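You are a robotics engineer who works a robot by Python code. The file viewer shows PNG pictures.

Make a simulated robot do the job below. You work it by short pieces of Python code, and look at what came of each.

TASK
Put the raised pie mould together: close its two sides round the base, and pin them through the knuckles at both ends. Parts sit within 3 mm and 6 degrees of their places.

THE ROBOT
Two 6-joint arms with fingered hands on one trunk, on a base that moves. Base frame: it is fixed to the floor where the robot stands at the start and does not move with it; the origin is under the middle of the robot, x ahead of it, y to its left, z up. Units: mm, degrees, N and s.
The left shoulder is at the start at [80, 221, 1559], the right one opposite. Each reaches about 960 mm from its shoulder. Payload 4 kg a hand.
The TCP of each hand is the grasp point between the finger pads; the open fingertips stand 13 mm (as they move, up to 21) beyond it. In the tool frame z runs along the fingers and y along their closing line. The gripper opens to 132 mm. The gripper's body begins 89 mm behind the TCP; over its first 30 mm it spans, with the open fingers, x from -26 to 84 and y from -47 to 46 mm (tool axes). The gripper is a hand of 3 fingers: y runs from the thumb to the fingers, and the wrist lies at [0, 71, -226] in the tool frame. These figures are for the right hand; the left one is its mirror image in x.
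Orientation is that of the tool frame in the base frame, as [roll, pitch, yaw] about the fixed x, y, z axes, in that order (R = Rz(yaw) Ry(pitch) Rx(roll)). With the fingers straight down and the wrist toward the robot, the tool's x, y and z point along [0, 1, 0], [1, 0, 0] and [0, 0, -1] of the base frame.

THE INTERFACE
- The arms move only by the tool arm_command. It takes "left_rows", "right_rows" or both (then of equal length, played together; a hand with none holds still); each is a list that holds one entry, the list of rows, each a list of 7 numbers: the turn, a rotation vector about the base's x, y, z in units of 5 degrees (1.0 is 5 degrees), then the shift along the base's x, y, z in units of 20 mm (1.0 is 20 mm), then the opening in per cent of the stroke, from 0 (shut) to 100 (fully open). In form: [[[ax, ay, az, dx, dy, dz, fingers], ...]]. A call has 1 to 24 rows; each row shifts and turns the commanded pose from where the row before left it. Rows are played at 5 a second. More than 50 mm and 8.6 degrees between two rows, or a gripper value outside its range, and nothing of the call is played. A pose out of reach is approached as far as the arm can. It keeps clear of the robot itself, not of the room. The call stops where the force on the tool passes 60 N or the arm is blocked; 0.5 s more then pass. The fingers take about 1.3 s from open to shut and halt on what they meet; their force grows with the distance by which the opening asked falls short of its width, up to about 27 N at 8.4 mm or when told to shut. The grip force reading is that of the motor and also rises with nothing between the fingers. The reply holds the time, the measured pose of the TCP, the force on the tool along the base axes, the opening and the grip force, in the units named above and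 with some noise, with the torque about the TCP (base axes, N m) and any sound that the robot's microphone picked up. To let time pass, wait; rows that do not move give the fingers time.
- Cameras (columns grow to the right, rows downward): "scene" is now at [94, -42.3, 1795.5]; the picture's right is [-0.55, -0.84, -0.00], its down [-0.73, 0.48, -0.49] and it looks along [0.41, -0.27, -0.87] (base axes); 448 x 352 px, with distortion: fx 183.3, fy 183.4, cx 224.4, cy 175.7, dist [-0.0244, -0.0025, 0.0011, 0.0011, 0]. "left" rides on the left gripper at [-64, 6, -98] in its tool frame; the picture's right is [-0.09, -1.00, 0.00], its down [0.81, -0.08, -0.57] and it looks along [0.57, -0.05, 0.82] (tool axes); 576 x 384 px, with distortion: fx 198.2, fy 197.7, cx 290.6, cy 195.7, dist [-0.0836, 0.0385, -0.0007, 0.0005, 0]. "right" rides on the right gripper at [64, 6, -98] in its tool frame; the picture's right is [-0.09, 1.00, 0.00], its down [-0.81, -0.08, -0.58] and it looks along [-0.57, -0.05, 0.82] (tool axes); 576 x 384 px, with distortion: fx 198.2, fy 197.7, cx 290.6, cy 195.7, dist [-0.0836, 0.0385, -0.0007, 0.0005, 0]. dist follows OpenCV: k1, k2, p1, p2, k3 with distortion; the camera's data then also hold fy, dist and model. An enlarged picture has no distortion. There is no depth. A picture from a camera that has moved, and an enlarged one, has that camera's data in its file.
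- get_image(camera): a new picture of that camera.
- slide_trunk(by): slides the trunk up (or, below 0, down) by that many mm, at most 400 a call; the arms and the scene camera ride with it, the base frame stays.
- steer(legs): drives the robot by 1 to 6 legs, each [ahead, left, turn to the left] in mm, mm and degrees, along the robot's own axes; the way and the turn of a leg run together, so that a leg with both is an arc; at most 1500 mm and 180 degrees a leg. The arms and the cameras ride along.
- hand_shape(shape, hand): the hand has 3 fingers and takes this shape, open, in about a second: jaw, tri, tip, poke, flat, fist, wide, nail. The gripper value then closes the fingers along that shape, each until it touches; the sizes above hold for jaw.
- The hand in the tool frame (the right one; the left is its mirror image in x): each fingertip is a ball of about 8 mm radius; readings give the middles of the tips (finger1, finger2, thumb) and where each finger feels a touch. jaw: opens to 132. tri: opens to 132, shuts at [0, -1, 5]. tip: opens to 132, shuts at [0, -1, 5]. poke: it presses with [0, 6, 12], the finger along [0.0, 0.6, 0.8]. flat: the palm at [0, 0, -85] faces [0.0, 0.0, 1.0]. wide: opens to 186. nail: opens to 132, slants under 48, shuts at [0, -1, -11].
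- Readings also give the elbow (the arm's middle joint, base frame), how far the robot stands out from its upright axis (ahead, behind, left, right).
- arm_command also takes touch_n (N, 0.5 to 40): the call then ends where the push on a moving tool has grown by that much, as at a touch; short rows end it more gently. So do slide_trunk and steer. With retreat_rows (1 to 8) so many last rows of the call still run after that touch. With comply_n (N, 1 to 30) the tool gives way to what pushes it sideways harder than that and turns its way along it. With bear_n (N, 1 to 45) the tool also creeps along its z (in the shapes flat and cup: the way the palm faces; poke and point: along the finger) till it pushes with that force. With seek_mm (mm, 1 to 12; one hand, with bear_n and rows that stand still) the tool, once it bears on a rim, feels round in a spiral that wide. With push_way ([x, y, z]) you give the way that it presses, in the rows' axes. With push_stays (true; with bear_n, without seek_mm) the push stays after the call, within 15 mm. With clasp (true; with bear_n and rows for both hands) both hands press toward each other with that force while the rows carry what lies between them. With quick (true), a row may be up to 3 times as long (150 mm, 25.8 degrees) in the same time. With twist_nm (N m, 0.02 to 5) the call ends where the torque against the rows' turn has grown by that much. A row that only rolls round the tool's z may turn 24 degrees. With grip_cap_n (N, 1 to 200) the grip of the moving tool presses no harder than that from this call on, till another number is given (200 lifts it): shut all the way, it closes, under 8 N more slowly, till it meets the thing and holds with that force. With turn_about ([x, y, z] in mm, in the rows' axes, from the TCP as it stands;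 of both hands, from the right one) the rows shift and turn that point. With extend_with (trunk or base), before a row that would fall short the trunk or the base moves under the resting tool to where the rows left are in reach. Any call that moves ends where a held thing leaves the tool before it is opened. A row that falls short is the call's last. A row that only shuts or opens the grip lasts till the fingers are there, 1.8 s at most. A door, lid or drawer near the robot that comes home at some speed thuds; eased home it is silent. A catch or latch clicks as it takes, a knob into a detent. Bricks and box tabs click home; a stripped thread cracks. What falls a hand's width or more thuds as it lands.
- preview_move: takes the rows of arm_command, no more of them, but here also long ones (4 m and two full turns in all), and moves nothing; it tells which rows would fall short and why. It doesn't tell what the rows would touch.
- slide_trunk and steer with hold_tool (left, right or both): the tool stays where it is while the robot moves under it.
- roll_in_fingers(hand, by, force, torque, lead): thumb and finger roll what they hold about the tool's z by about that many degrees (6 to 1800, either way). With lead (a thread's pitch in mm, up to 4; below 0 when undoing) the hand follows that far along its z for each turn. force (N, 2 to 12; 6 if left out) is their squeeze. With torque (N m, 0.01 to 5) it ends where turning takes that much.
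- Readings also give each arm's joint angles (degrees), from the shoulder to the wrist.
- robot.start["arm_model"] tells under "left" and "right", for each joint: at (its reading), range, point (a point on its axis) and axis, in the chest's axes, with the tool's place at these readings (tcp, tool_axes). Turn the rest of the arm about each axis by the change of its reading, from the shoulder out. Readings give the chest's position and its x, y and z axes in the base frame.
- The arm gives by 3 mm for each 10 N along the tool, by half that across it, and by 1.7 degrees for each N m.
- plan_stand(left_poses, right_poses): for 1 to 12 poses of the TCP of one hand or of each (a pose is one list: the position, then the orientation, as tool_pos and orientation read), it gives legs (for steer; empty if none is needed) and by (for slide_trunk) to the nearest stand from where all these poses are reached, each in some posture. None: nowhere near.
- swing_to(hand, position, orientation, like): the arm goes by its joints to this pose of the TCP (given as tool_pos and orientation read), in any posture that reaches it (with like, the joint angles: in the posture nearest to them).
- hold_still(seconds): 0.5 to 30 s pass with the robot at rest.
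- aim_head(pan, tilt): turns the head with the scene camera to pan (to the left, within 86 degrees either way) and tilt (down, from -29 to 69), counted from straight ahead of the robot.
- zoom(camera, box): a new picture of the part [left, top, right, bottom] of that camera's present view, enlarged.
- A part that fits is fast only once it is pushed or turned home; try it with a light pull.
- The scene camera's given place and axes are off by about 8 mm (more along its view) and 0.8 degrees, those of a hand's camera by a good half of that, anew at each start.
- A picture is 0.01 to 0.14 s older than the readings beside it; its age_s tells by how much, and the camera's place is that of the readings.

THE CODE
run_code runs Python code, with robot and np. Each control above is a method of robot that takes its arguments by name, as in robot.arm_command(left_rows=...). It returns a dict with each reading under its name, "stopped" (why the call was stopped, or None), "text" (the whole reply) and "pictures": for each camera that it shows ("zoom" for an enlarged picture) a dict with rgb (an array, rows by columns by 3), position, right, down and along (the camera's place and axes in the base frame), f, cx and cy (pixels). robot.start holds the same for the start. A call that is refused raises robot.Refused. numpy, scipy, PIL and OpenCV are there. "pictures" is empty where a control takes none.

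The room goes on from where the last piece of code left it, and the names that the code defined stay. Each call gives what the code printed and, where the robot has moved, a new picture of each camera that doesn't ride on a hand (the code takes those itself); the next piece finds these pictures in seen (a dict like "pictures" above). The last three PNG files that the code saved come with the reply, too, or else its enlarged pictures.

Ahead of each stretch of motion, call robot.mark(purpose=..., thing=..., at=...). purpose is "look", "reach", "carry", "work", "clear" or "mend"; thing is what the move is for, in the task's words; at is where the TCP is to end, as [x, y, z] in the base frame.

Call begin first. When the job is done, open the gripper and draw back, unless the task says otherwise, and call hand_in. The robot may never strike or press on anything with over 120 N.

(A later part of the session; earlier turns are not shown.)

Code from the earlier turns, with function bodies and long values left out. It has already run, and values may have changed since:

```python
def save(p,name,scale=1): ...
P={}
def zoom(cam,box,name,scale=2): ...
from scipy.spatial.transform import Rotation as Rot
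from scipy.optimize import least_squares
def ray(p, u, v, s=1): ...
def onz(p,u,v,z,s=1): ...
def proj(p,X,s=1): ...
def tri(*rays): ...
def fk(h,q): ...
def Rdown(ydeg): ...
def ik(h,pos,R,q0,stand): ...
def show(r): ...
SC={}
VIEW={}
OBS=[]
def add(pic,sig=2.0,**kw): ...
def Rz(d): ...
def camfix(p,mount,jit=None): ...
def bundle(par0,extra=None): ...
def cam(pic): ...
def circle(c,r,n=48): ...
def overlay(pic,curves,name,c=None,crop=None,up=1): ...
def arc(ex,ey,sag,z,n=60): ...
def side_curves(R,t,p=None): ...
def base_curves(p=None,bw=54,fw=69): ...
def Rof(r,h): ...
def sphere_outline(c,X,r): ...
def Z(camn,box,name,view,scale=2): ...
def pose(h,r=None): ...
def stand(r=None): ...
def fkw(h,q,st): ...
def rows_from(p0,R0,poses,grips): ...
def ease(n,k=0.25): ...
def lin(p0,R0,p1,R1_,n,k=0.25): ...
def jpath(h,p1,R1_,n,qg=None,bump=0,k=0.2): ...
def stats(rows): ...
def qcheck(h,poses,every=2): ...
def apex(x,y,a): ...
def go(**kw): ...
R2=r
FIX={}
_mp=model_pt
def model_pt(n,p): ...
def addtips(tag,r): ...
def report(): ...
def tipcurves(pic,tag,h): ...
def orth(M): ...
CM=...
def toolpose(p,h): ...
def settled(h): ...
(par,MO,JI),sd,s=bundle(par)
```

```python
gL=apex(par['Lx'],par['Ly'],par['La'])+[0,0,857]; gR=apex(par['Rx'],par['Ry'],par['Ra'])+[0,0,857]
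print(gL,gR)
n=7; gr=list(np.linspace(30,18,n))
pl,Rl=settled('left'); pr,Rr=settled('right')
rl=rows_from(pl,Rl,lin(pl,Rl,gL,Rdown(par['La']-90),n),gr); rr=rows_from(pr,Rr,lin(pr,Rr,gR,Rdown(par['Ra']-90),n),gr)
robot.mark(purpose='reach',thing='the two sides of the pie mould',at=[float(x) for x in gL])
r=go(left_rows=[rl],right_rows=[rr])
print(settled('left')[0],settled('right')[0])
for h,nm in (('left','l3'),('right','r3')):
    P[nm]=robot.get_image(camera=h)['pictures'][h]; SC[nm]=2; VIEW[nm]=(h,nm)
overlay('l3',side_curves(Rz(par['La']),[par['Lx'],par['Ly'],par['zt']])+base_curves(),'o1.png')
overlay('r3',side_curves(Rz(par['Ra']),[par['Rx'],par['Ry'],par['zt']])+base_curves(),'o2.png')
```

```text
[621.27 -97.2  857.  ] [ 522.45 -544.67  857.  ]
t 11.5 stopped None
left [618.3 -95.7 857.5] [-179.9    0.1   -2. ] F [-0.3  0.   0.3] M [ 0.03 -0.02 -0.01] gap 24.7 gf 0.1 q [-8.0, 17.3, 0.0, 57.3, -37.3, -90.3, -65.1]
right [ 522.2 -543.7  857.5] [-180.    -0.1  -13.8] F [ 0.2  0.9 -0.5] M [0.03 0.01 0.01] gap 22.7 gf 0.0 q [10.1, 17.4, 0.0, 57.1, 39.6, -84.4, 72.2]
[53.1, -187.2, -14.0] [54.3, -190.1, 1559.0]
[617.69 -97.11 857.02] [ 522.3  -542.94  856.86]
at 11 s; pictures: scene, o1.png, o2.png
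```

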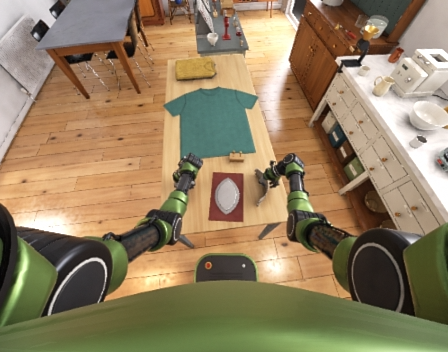

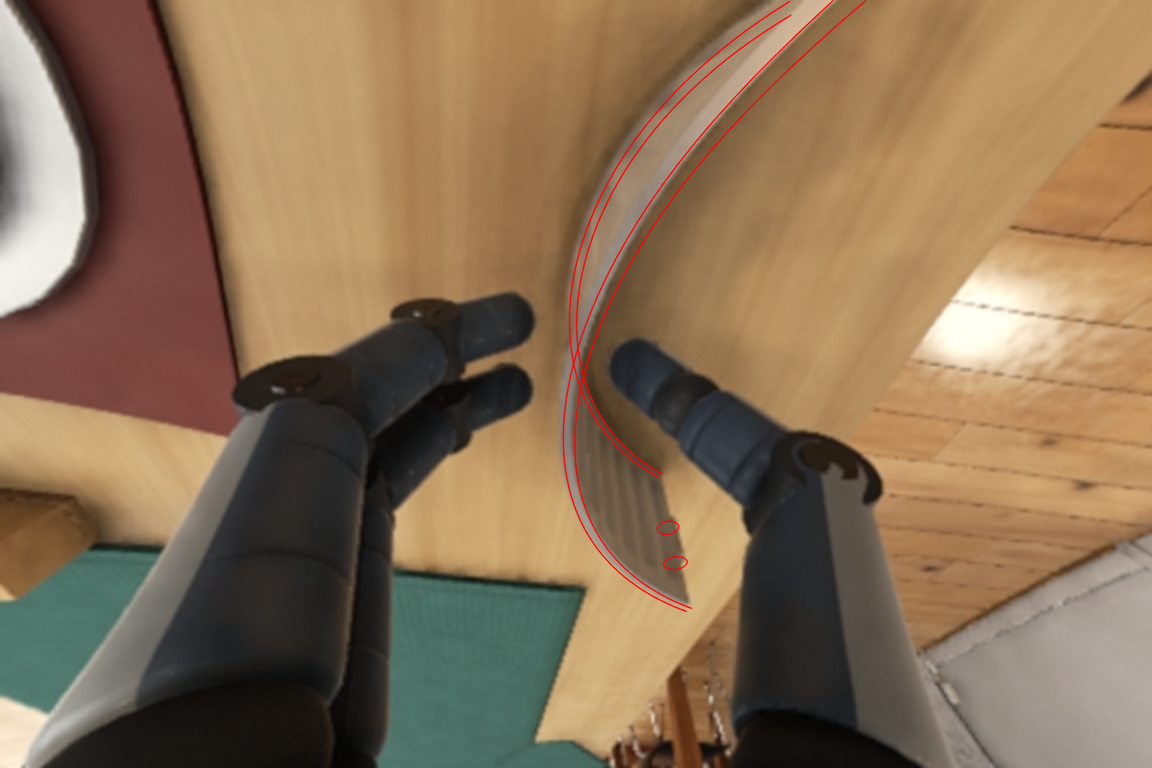

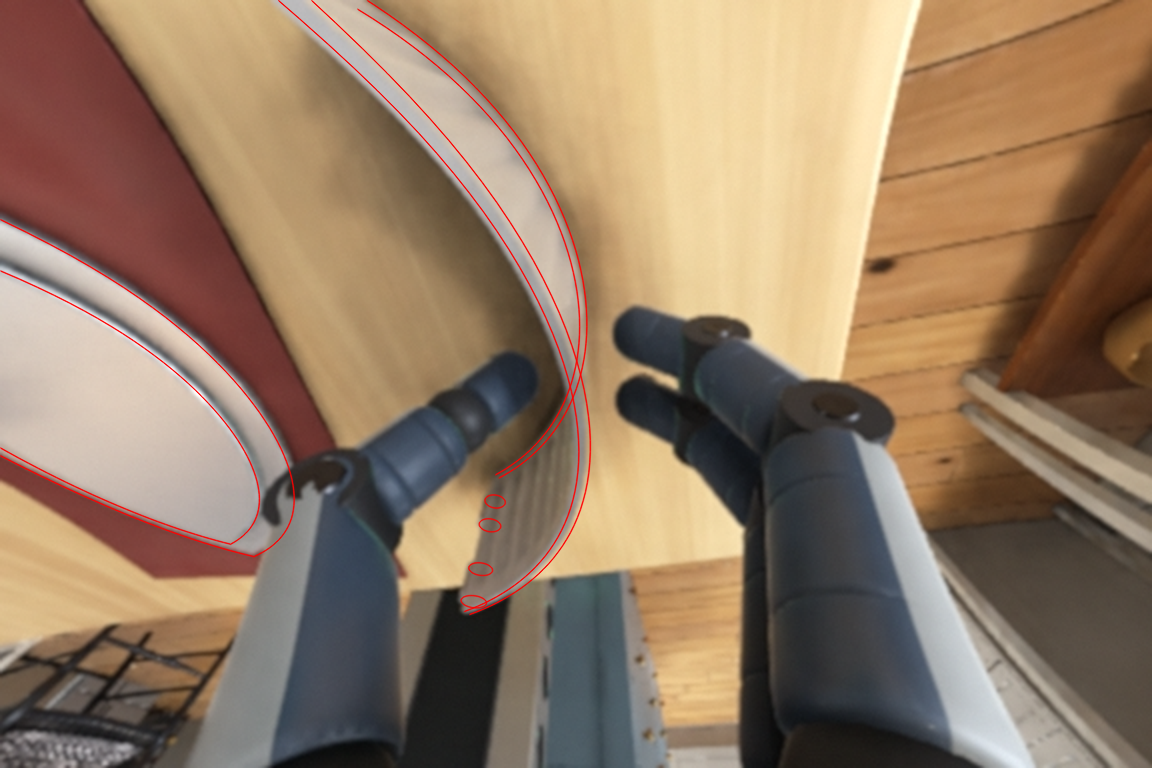

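```python
from scipy.ndimage import map_coordinates, gaussian_filter
def edge_meas(pic,c,curve,rng,polar=0):
    img=P[pic].get('_f')
    if img is None:
        img=gaussian_filter(P[pic]['rgb'].astype(float),(0.7,0.7,0)); P[pic]['_f']=img
    X=np.array(curve); front=(X-c['position'])@c['along']>15
    uv=proj(c,X); t=np.gradient(uv,axis=0); t/=np.linalg.norm(t,axis=1)[:,None]+1e-9; nrm=np.c_[-t[:,1],t[:,0]]
    Hh,W=img.shape[:2]; out=[]; ss=np.arange(-rng-1,rng+1.01,0.25)
    for i in range(len(X)):
        if not front[i] or not(rng+2<uv[i,0]<W-rng-2 and rng+2<uv[i,1]<Hh-rng-2): continue
        prof=0
        for a in(-1.5,0,1.5):
            pts=uv[i]+a*t[i]+np.outer(ss,nrm[i])
            prof=prof+np.stack([map_coordinates(img[...,k],[pts[:,1],pts[:,0]],order=1,mode='nearest') for k in range(3)],1)/3
        d=(prof[4:]-prof[:-4]); g=np.linalg.norm(d,axis=1); s2=ss[2:-2]
        gw=g*np.exp(-0.5*(s2/(rng*1.0))**2); j=np.argmax(gw)
        while 0<j<len(g)-1 and max(g[j-1],g[j+1])>g[j]: j+=1 if g[j+1]>g[j-1] else -1
        if j==0 or j==len(g)-1 or g[j]<4: continue
        off=s2[j]+0.25*0.5*(g[j-1]-g[j+1])/(g[j-1]-2*g[j]+g[j+1]-1e-9)
        out.append((i,uv[i]+off*nrm[i],nrm[i],min(g[j],15)/15))
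    return out
def Tof(x,R0,t0,piv=np.zeros(3)):
    R=Rot.from_rotvec(np.radians(x[3:6])).as_matrix()@R0
    return R, t0+R0@piv+x[:3]-R@piv
def fit_pose(items,R0,t0,prior,pts=(),rngs=(6,4,3,2),piv=np.zeros(3),verbose=True):
    # items: (pic,cam,[local curves]); pts: (pic,cam,local point,uv scaled,sigma px scaled)
    x=np.zeros(6); prior=np.array(prior,float)
    def run(M,x):
        def f(x):
            R,t=Tof(x,R0,t0,piv); res=[x/prior]
            for c,Xl,uv,nn,w in M: res.append(np.sum((proj(c,Xl@R.T+t)-uv)*nn,1)*w/0.7)
            for pic,c,Xl,uv,sg in pts: res.append((proj(c,R@np.array(Xl,float)+t,SC[pic])[0]-uv)/sg)
            return np.concatenate(res)
        return least_squares(f,x,loss='cauchy' if M else 'linear',f_scale=1.5)
    if pts: s=run([],x); x=s.x
    for rng in rngs:
        R,t=Tof(x,R0,t0,piv); M=[]
        for pic,c,curves in items:
            for cv in curves:
                m=edge_meas(pic,c,cv@R.T+t,rng)
                if m: M.append((c,cv[[a[0] for a in m]],np.array([a[1] for a in m]),np.array([a[2] for a in m]),np.array([a[3] for a in m])))
        s=run(M,x); x=s.x
    if verbose: print('fit dx',x,'sd',np.sqrt(np.diag(np.linalg.inv(s.jac.T@s.jac))),'n',len(s.fun),'med',np.median(np.abs(s.fun)).round(2))
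    return Tof(x,R0,t0,piv)
def sidearc(kind,z,n=60):
    return arc(94.4,0.65,55,z,n) if kind=='in' else arc(97.0,2.15,58,z,n)
Hh=74.8
def sidepts(n): 
    return dict(s=(104.7,0,47.8),u=(-104.7,0,65.5),l=(-104.7,0,25.3),ft=(95.7,-1.4,Hh),nt=(-95.7,-1.4,Hh),fb=(94.6,-0.7,0),nb=(-94.6,-0.7,0))[n]
def intool(h,c0,R,t):
    p,Rt=toolpose(c0,h); return Rt.T@R, Rt.T@(t-p)
for h,pic,k in(('left','l3','L'),('right','r3','R')):
    c=cam(pic); R0=Rz(par[k+'a']); t0=np.array([par[k+'x'],par[k+'y'],par['zt']])
    o=sidearc('out',0); i0=sidearc('in',0)
    cs=[sidearc('in',Hh),sidearc('out',Hh)]+([o[:26],i0[45:]] if h=='left' else [o[34:],i0[:15]])
    R,t=fit_pose([(pic,c,cs)],R0,t0,[3,3,1,.2,.2,.5],rngs=(6,4,3,2),piv=np.array([0,-56.5,50]))
    Rr_,tr=intool(h,P[pic],R,t); print(h,'apex top in tool',Rr_@[0,-56.5,Hh]+tr,Rr_.round(3).tolist())
    overlay(pic,side_curves(R,t),'o_'+h+'.png')
```

```text
fit dx [-1.57  0.81 -0.35 -2.95  0.01  0.07] sd [0.97 0.1  0.32 0.14 0.13 0.49] n 107 med 0.56
left apex top in tool [  1.88  -2.07 -19.52] [[1.0, -0.001, -0.005], [-0.002, -0.999, -0.051], [-0.005, 0.051, -0.999]]
fit dx [ 0.26  1.04 -0.21 -0.19  0.17  0.01] sd [0.91 0.22 0.22 0.1  0.12 0.48] n 143 med 0.24
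right apex top in tool [  0.66   0.46 -19.84] [[1.0, -0.002, 0.004], [-0.002, -1.0, -0.005], [0.004, 0.005, -1.0]]
at 11 s; pictures: o_left.png, o_right.png
```

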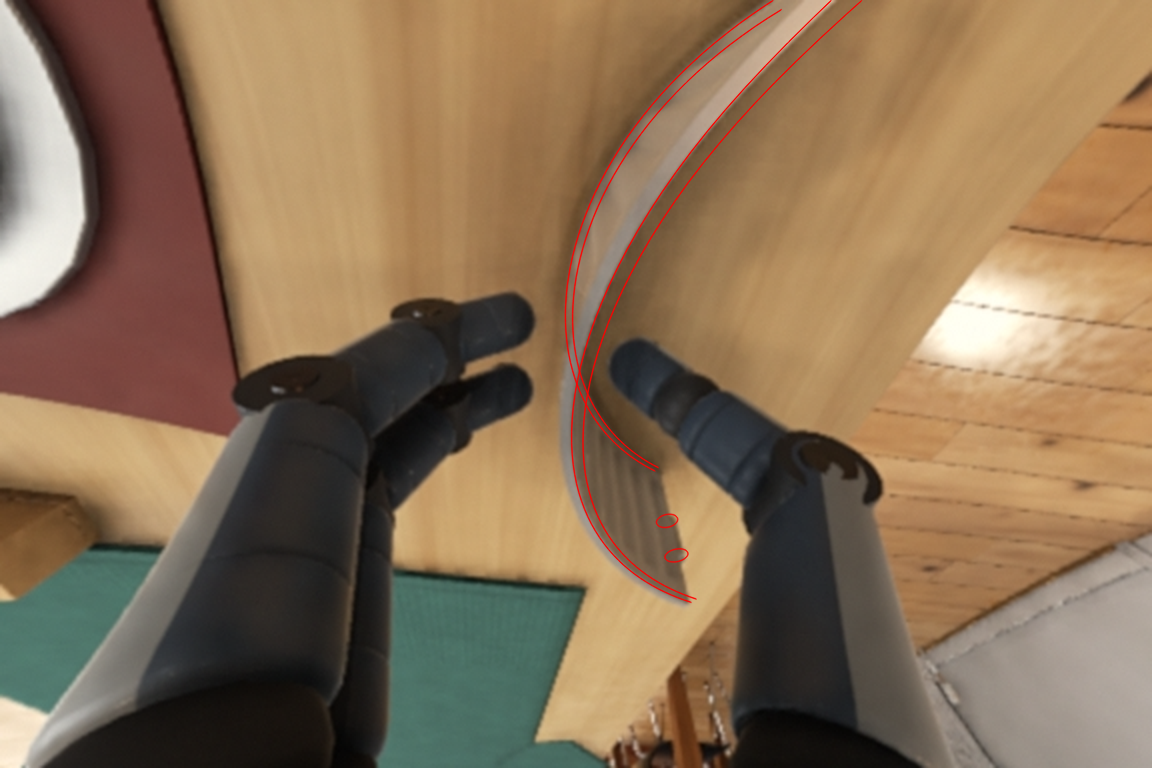

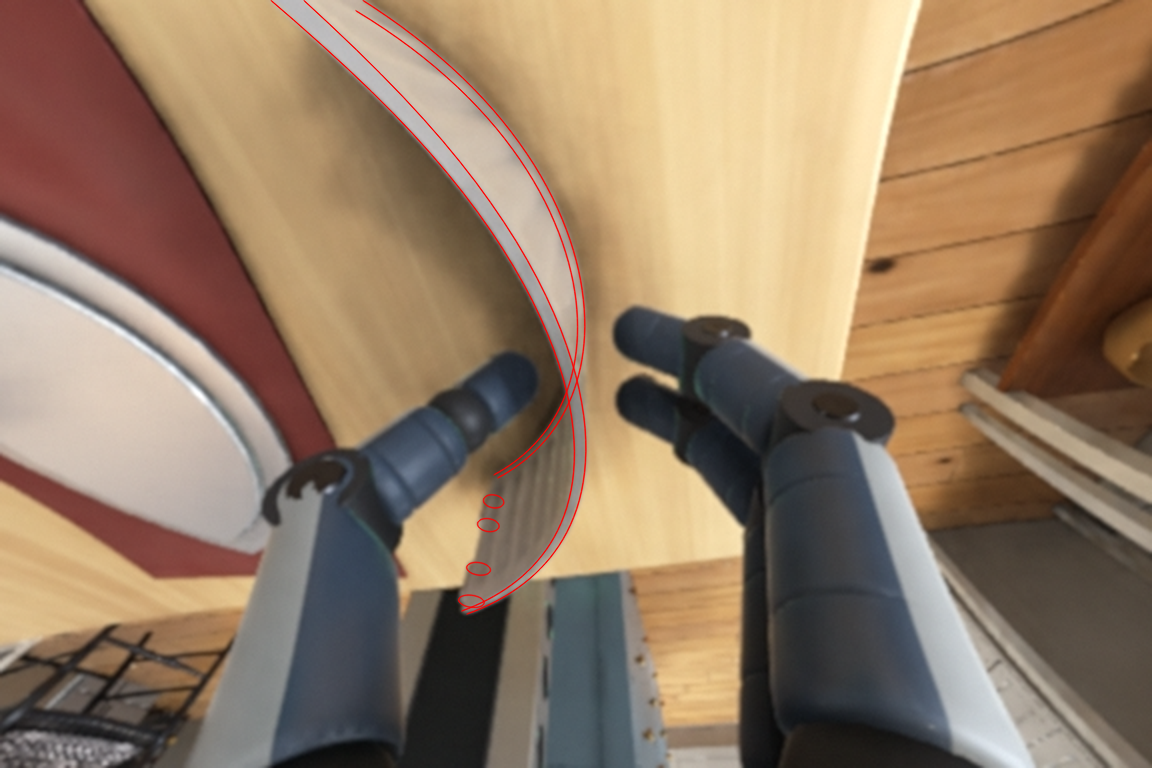

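```python
h,pic,k='left','l3','L'
c=cam(pic); R0=Rz(par[k+'a']); t0=np.array([par[k+'x']-1.5,par[k+'y']-0.8,par['zt']])
R,t=fit_pose([(pic,c,[sidearc('in',Hh),sidearc('out',Hh),o[:26],i0[45:]])],R0,t0,[2,2,1,.1,.1,.3],rngs=(3,3,2),piv=np.array([0,-56.5,50]))
Rr_,tr=intool(h,P[pic],R,t); a=Rr_@[0,-56.5,Hh]+tr; print(h,'apex top in tool',a)
assert abs(a[1])<2 and abs(a[0])<4
robot.mark(purpose='reach',thing='the two sides of the pie mould',at=[float(x) for x in gL])
dl=Rdown(-92)@np.array([a[0]*0.7,a[1]+0.2,0]); dr=Rdown(-103.7)@np.array([0.4,0.5,0])
rl=[[0,0,0,*map(float,dl/20),10],[0,0,0,0,0,0,0]]; rr=[[0,0,0,*map(float,dr/20),10],[0,0,0,0,0,0,0]]
r=go(left_rows=[rl],right_rows=[rr]); print(r['text'])
if r['left_finger_force']>10 and r['right_finger_force']>10:
    robot.mark(purpose='carry',thing='the two sides of the pie mould',at=[620,-97,885])
    up=[[0,0,0,0,0,d/20,0] for d in (3,6,8,7,4)]
    r=go(left_rows=[up],right_rows=[up]); print(r['left_fingertips'],r['right_fingertips'])
    for h,nm in (('left','l4'),('right','r4')):
        P[nm]=robot.get_image(camera=h)['pictures'][h]; SC[nm]=2; VIEW[nm]=(h,nm)
    overlay('l4',side_curves(Rz(par['La']),[par['Lx'],par['Ly'],par['zt']+28])+base_curves(),'o1.png')
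    overlay('r4',side_curves(Rz(par['Ra']),[par['Rx'],par['Ry'],par['zt']+28])+base_curves(),'o2.png')
```

```text
fit dx [-1.04 -0.36 -0.41 -0.17 -0.05  0.04] sd [0.59 0.08 0.24 0.13 0.09 0.3 ] n 143 med 0.22
left apex top in tool [  1.01   1.14 -19.49]
t 13.4 stopped None
left [621.3 -98.3 856.4] [180.    0.1  -2. ] F [0.1 0.4 0.8] M [ 0.02 -0.01  0.  ] gap 2.2 gf 27.3 q [-8.1, 17.7, 0.0, 56.6, -37.2, -90.2, -64.8]
right [ 523.3 -544.3  857. ] [-180.    -0.1  -13.8] F [-0.1 -0.3 -1.1] M [-0.01 -0.01 -0.02] gap 0.2 gf 27.4 q [10.1, 17.5, 0.0, 56.8, 39.5, -84.3, 72.0]
[53.1, -187.2, -14.0] [54.6, -190.1, 1559.0]
t: 13.4
left_tool_pos: [621.3, -98.3, 856.4]
left_orientation: [180.0, 0.1, -2.0]
left_ft_force: [0.1, 0.4, 0.8]
left_moment: [0.02, -0.01, 0.0]
left_finger_gap: 2.2
left_finger_force: 27.3
left_shape: jaw
left_fingertips: [[-12.3, 6.1, 4.5], [12.5, 5.1, 3.9], [0.3, -6.9, 2.3]]
left_touch: [[-11.0, 0.7, 3.2], [10.3, 0.7, 3.5], [-0.3, -1.1, 1.7]]
left_joint angles: [-8.1, 17.7, 0.0, 56.6, -37.2, -90.2, -64.8]
left_elbow: [320.8, -46.7, 1214.4]
right_tool_pos: [523.3, -544.3, 857.0]
right_orientation: [-180.0, -0.1, -13.8]
right_ft_force: [-0.1, -0.3, -1.1]
right_moment: [-0.01, -0.01, -0.02]
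right_finger_gap: 0.2
right_finger_force: 27.4
right_shape: jaw
right_fingertips: [[12.1, 5.2, 5.3], [-12.9, 5.5, 4.6], [-0.2, -7.1, 3.1]]
right_touch: [[10.9, 1.3, 4.6], [-10.5, 1.2, 5.0], [-0.3, -1.5, 2.8]]
right_joint angles: [10.1, 17.5, 0.0, 56.8, 39.5, -84.3, 72.0]
right_elbow: [209.7, -482.8, 1213.3]
left joints allow a turn about the tool's z of: [90.0, -250.0]
right joints allow a turn about the tool's z of: [80.0, -260.0]
trunk travel left (down, up): [-811.0, 29.0]
robot x, y, heading: [53.1, -187.2, -14.0]
stands out: [633.0, 290.0, 302.0, 366.0]
chest position: [54.6, -190.1, 1559.0]
chest axes: [[0.9708, -0.24, -0.0028], [0.24, 0.9708, 0.0002], [0.0027, -0.0009, 1.0]]
head pan, tilt: [0.0, 62.0]
t 15.1 stopped None
left [621.  -98.1 884.3] [180.    0.1  -2. ] F [-0.6  0.2 -1.4] M [-0.05 -0.04  0.  ] gap 1.8 gf 26.8 q [-8.1, 15.8, 0.0, 64.3, -37.4, -94.8, -68.3]
right [ 522.4 -545.2  886.1] [-180.     0.   -13.8] F [ 0.6  0.3 -1.2] M [-0.05 -0.01  0.  ] gap 0.2 gf 26.8 q [10.2, 15.6, 0.0, 64.6, 39.3, -88.9, 75.8]
[53.1, -187.2, -14.0] [54.7, -190.2, 1559.0]
[[-12.3, 6.1, 4.5], [12.5, 5.1, 3.9], [0.3, -6.9, 2.3]] [[12.1, 5.2, 5.3], [-12.9, 5.5, 4.6], [-0.2, -7.1, 3.1]]
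at 15 s; pictures: scene, o1.png, o2.png
```

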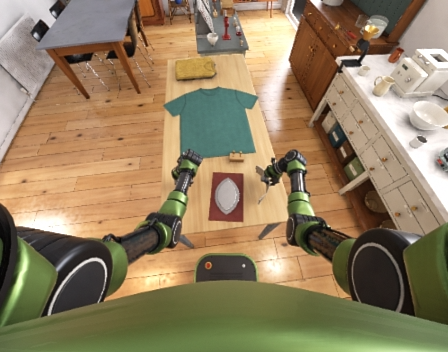

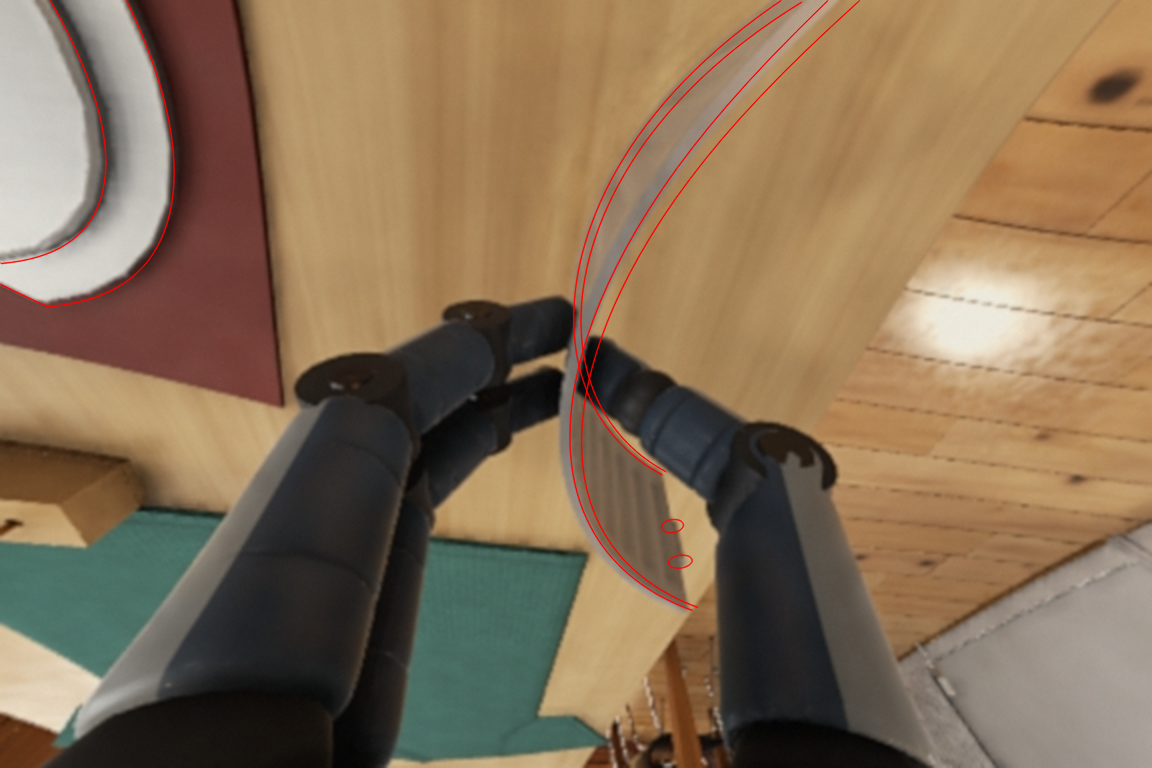

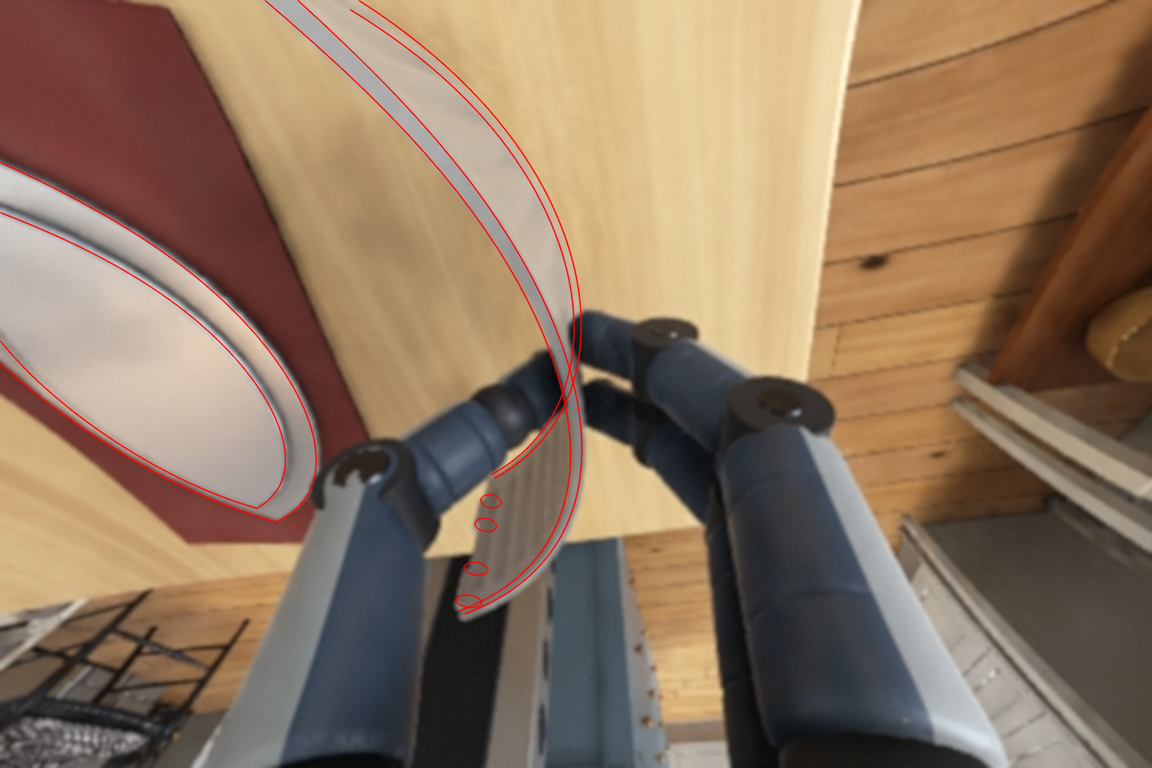

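```python
Z('left',[255,215,405,315],'l4a','l4'); Z('right',[180,215,330,315],'r4a','r4')
Z('left',[255,0,465,140],'l4b','l4'); Z('right',[110,0,320,140],'r4b','r4')
save(P['l4a'],'l4a.png',2);save(P['r4a'],'r4a.png',2);save(P['l4b'],'l4b.png',2)
```

```text
at 15 s; pictures: l4a.png, r4a.png, l4b.png
```

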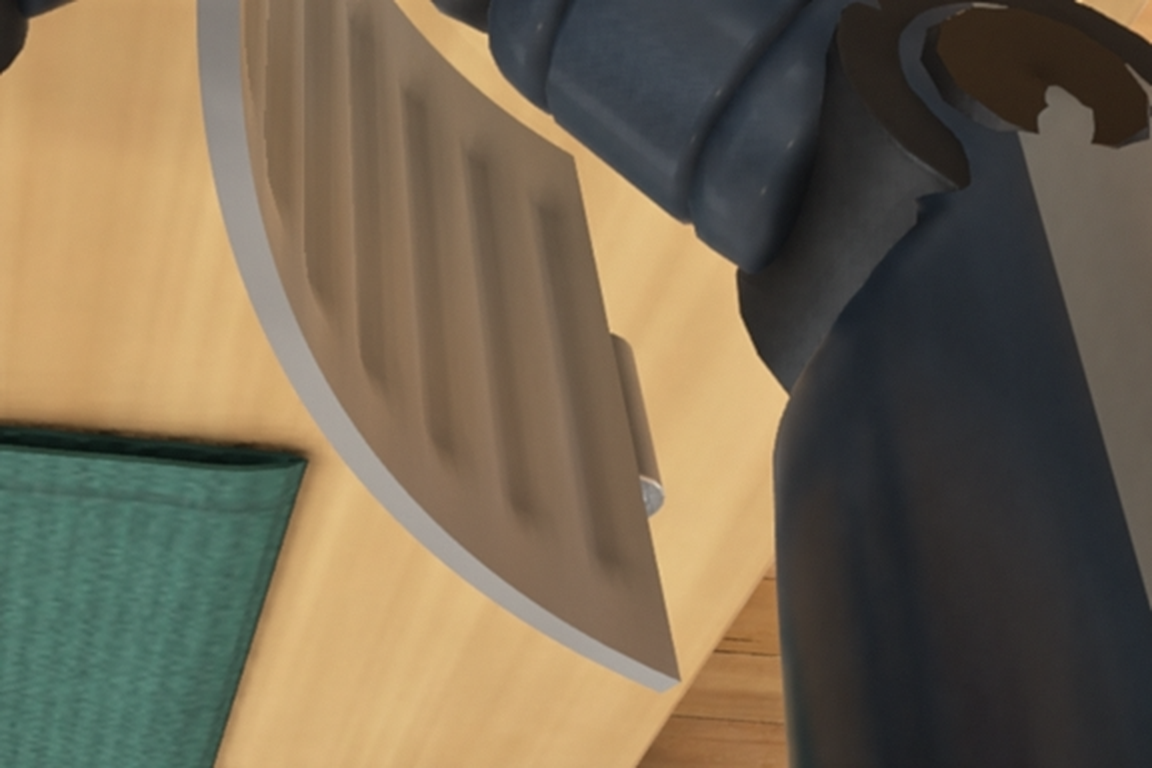

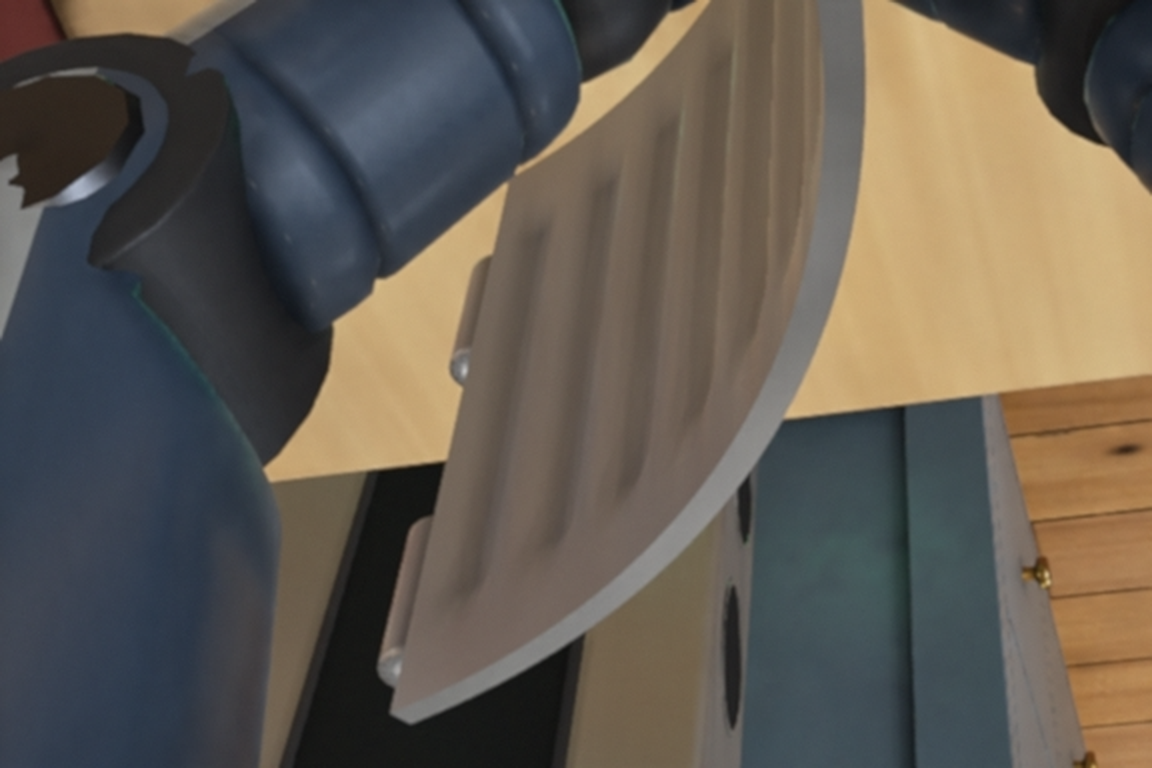

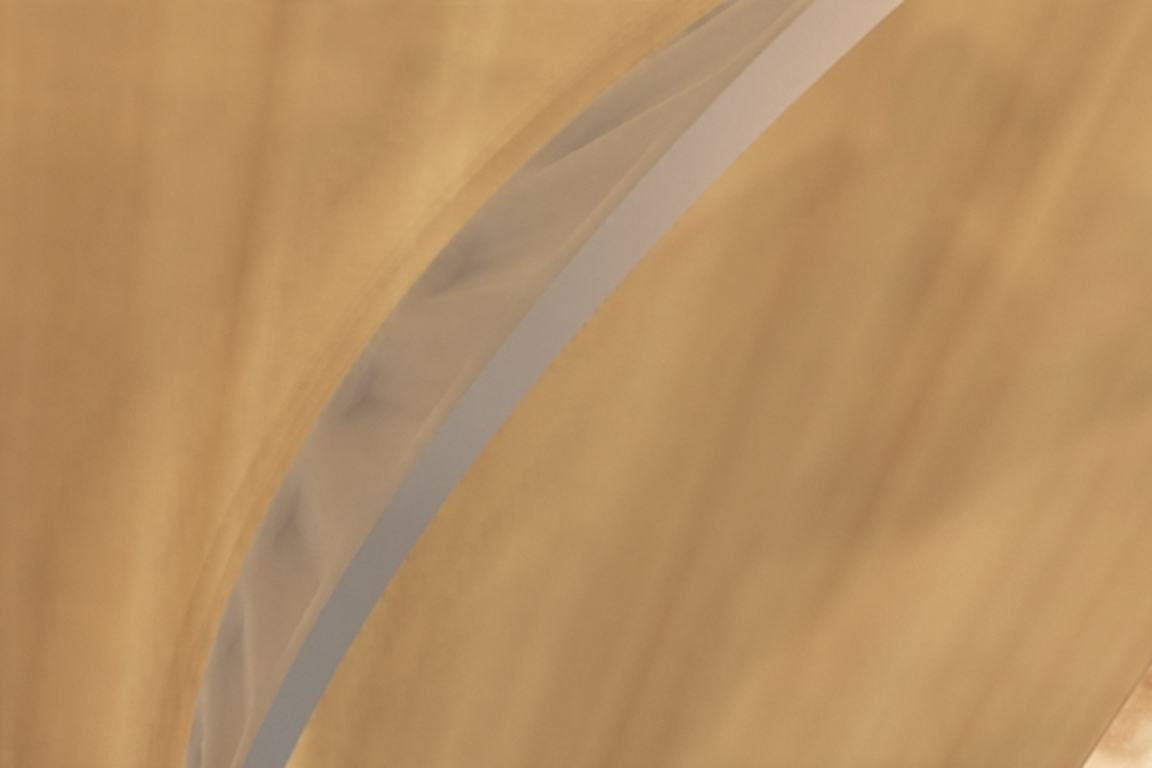

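```python
INH={}
def endline(sg): 
    z=np.linspace(3,72,16); return np.c_[sg*94.4+0*z,-0.65+0*z,z]
def fit_inhand(h,pa,pb,R0,t0,pts=(),rngs=(8,5,3,2),name=None):
    o=sidearc('out',0,90); i0=sidearc('in',0,90); ti=sidearc('in',Hh,90); to=sidearc('out',Hh,90)
    if h=='left': items=[(pa,cam(pa),[ti[52:],to[50:],i0[70:],endline(1)]),(pb,cam(pb),[ti[:44],to[:44],o[:36]])]
    else: items=[(pa,cam(pa),[ti[:38],to[:40],i0[3:20],endline(-1)]),(pb,cam(pb),[ti[46:],to[46:],o[54:]])]
    R,t=fit_pose(items,R0,t0,[3,3,3,3,3,3],pts=pts,rngs=rngs,piv=np.array([0,-56.5,50]))
    Rr_,tr=intool(h,P[pa],R,t); INH[h]=(Rr_,tr)
    print(h,'apex top in tool',Rr_@[0,-56.5,Hh]+tr,'rot vs nominal',np.degrees(Rot.from_matrix(np.diag([1,-1,-1.]).T@Rr_).as_rotvec()))
    return R,t
R,t=fit_inhand('left','l4a','l4b',Rz(par['La']),np.array([par['Lx']-1,par['Ly']-2,par['zt']+28]),pts=[('l4a',cam('l4a'),sidepts('ft'),(671,686),3),('l4a',cam('l4a'),sidepts('fb'),(574,157),3)])
overlay('l4a',side_curves(R,t),'o1.png'); overlay('l4b',side_curves(R,t),'o2.png')
R,t=fit_inhand('right','r4a','r4b',Rz(par['Ra']),np.array([par['Rx'],par['Ry'],par['zt']+28]),pts=[('r4a',cam('r4a'),sidepts('nt'),(401,718),3),('r4a',cam('r4a'),sidepts('nb'),(511,178),4)])
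overlay('r4',side_curves(R,t),'o3.png')
```

```text
fit dx [-1.09  0.19  0.79  1.33 -0.09 -0.86] sd [0.12 0.03 0.08 0.04 0.03 0.05] n 190 med 0.09
left apex top in tool [ -0.93   0.85 -21.43] rot vs nominal [ 1.36 -0.17 -0.81]
fit dx [-0.68 -0.54  2.16  1.02 -0.46 -0.1 ] sd [0.13 0.03 0.07 0.03 0.03 0.05] n 192 med 0.13
right apex top in tool [  0.28   0.6  -21.82] rot vs nominal [1.16 0.02 0.01]
at 15 s; pictures: o1.png, o2.png, o3.png
```

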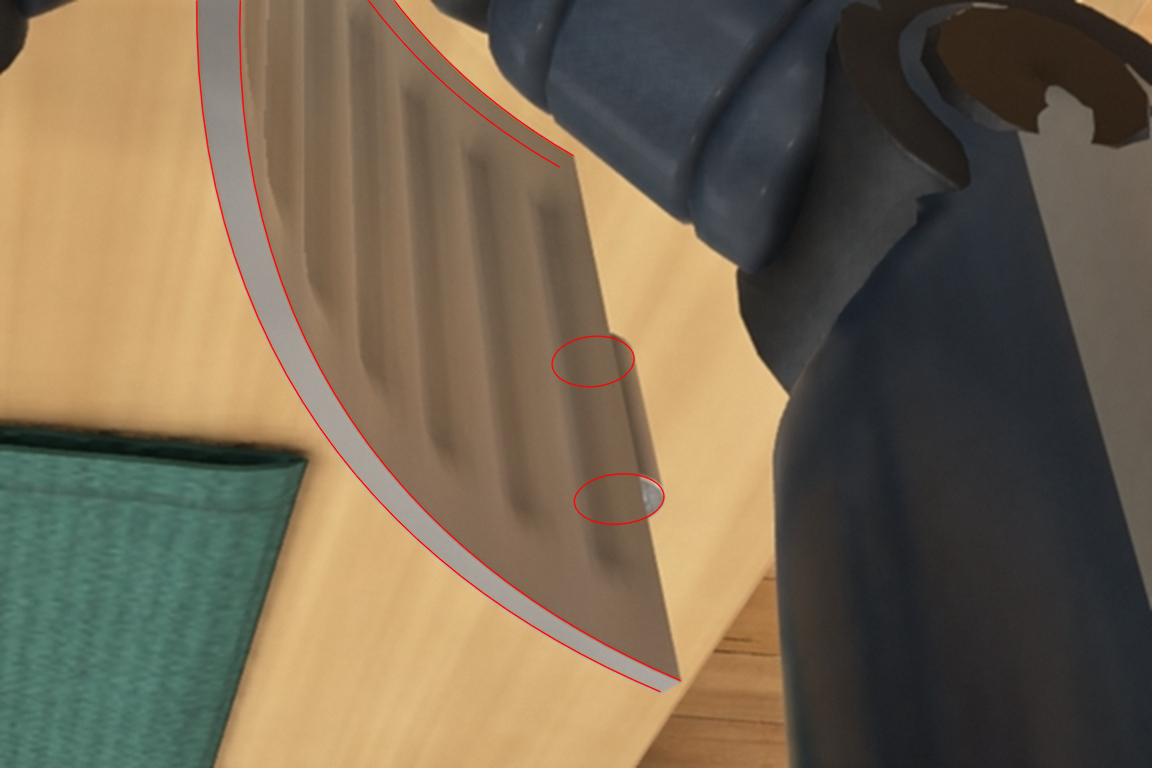

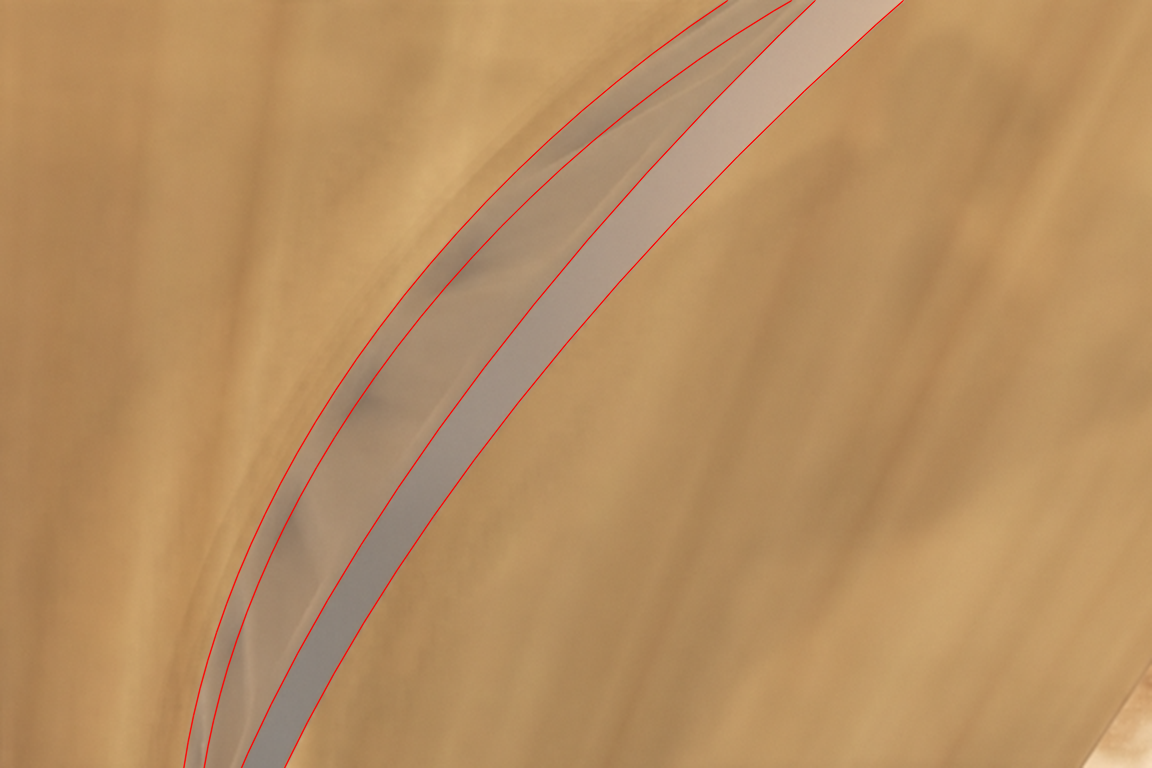

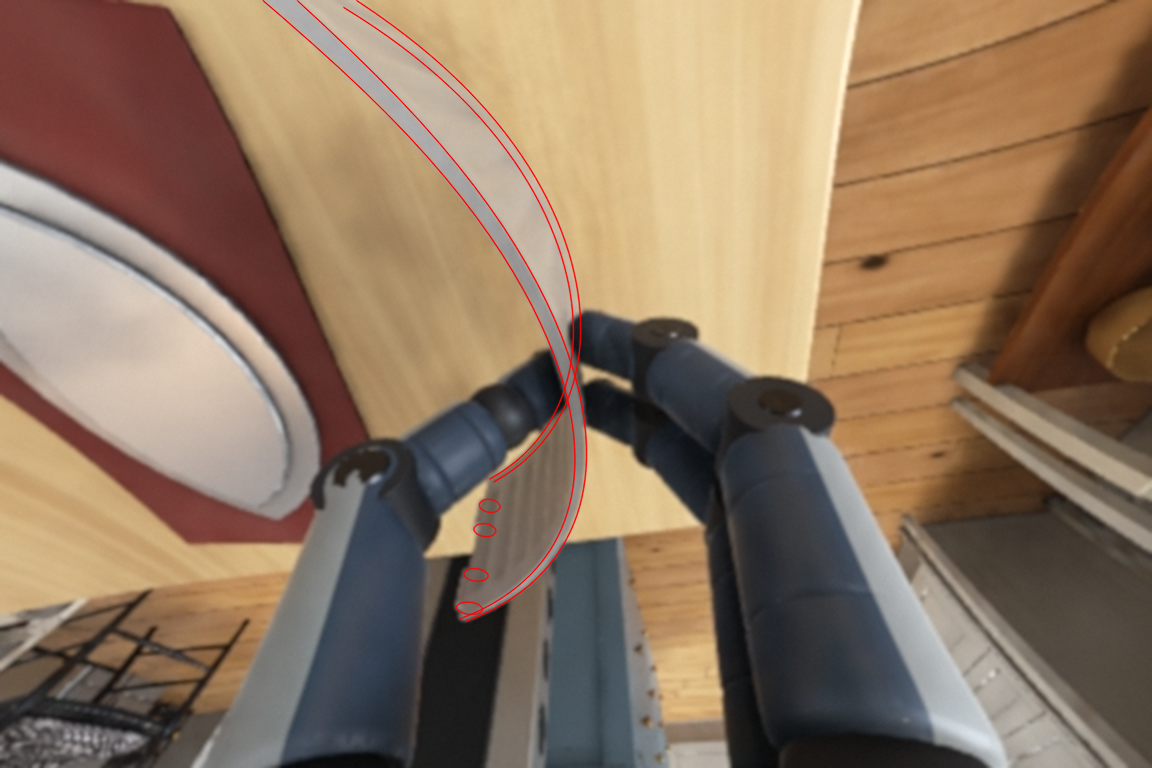

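```python
BASE=dict(c=np.array([par['bx'],par['by'],par['zt']+par['mt']+par['ft']]),a=par['ba']); print(BASE)
def side_target(h,out,up,along=0):
    R=Rz(BASE['a']+(180 if h=='left' else 0)); return R,BASE['c']+R@[0,-out,up]+Rz(BASE['a'])@[along,0,0]
def tool_for(h,R,t):
    Ri,ti=INH[h]; Rt=R@Ri.T; return t-Rt@ti,Rt
def cur(h):
    a,Ra=pose(h); b,Rb=settled(h); return (a+b)/2,orth(Ra+Rb)
pl,Rl=cur('left'); pr,Rr=cur('right')
tl,TRl=tool_for('left',*side_target('left',70,22)); tr,TRr=tool_for('right',*side_target('right',5,10))
print(tl,tr)
n=24; PL=[]
Rres=Rot.from_matrix(TRl@(Rz(165.2)@Rl).T).as_rotvec()
for s_ in ease(n,0.16):
    p=pl+(tl-pl)*s_+np.array([22,10,0])*np.sin(np.pi*s_)
    PL.append((p,Rot.from_rotvec(Rres*s_).as_matrix()@Rz(165.2*s_)@Rl))
PR=lin(pr,Rr,tr,TRr,16); 
PR=[(p+[0,0,6*np.sin(np.pi*s_)],R) for (p,R),s_ in zip(PR,ease(16))]; PR=PR+[PR[-1]]*8
qcheck('left',PL)
rl=rows_from(pl,Rl,PL,0); rr=rows_from(pr,Rr,PR,0); print(stats(rl),stats(rr))
print(robot.preview_move(left_rows=[rl],right_rows=[rr])['text'])
```

```text
{'c': array([ 536.2 , -312.75,  807.86]), 'a': np.float64(-16.767357590856832)}
[ 571.77 -191.72  883.21] [ 518.24 -371.41  870.84]
0 [621. -99. 884.] tilt 0 yd -90 [ -8.  17.   0.  63. -37. -96. -66.] 0.0
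2 [ 622. -103.  884.] tilt 0 yd -80 [  -8.   19.    0.   59.  -34. -100.  -58.] 0.0
4 [ 623. -109.  884.] tilt 0 yd -64 [  -7.   23.    0.   53.  -27. -106.  -43.] 0.0
6 [ 624. -116.  884.] tilt 0 yd -48 [  -6.   26.    0.   48.  -19. -110.  -29.] 0.0
8 [ 623. -123.  884.] tilt 0 yd -33 [  -5.   28.    0.   44.  -10. -112.  -14.] 0.0
10 [ 620. -131.  884.] tilt 0 yd -17 [  -4.   29.    0.   43.    0. -112.    1.] 0.0
12 [ 616. -140.  884.] tilt 1 yd -1 [  -3.   28.    0.   45.   10. -112.   16.] 0.0
14 [ 609. -149.  884.] tilt 1 yd 15 [  -2.   25.    0.   50.   20. -109.   32.] 0.0
16 [ 601. -160.  883.] tilt 1 yd 30 [  -2.   21.    0.   56.   28. -105.   47.] 0.0
18 [ 591. -171.  883.] tilt 1 yd 46 [ -2.  17.   0.  62.  34. -98.  62.] 0.0
20 [ 580. -183.  883.] tilt 1 yd 62 [ -3.  12.   0.  69.  38. -90.  76.] 0.0
22 [ 573. -190.  883.] tilt 1 yd 72 [ -4.   9.   0.  73.  39. -83.  85.] 0.0
23 [ 572. -192.  883.] tilt 1 yd 74 [ -5.   9.   0.  73.  39. -82.  87.] 0.0
max turn 7.9 max shift 8.0 max turn 0.2 max shift 13.6
every row is in reach
left fingertips at the last pose, as now bent (base frame): [[586.0, -189.0, 880.0], [562.0, -182.0, 880.0], [570.0, -198.0, 881.0]]
right fingertips at the last pose, as now bent (base frame): [[529.0, -380.0, 865.0], [506.0, -373.0, 865.0], [521.0, -364.0, 867.0]]
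at 15 s; pictures: scene
```

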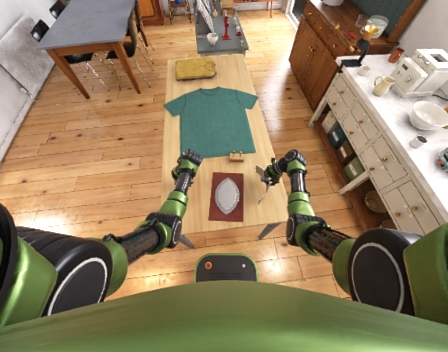

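```python
robot.mark(purpose='carry',thing='the two sides of the pie mould',at=[float(x) for x in tr])
r=go(left_rows=[rl],right_rows=[rr])
def snap(h,nm):
    P[nm]=robot.get_image(camera=h)['pictures'][h]; SC[nm]=2; VIEW[nm]=(h,nm)
def held(h,pic):
    p,R=toolpose(P[pic],h); Ri,ti=INH[h]; return R@Ri,p+R@ti
snap('left','l5'); snap('right','r5')
both=side_curves(*held('left','l5'))+side_curves(*held('right','r5'))+base_curves()
overlay('l5',both,'o1.png'); overlay('r5',both,'o2.png')
Z('scene',[195,160,265,225],'s5a','s5',2.5); overlay('s5a',both,'o3.png')
```

```text
t 20.6 stopped None
left [ 572.7 -190.9  882.2] [178.7   0.4 164. ] F [ 0.5  0.2 -1.4] M [ 0.07 -0.01 -0.02] gap 1.1 gf 27.1 q [-4.5, 8.5, 0.0, 74.1, 38.9, -82.3, 87.0]
right [ 519.2 -370.7  870. ] [178.6   0.4 -16.3] F [-0.2 -0.2 -0.7] M [-0.02  0.05  0.  ] gap 0.2 gf 27.0 q [-12.3, 8.7, 0.0, 71.6, 39.2, -73.4, 95.5]
[53.1, -187.2, -14.0] [54.0, -188.5, 1558.9]
at 21 s; pictures: scene, o2.png, s5a.png, o3.png
```

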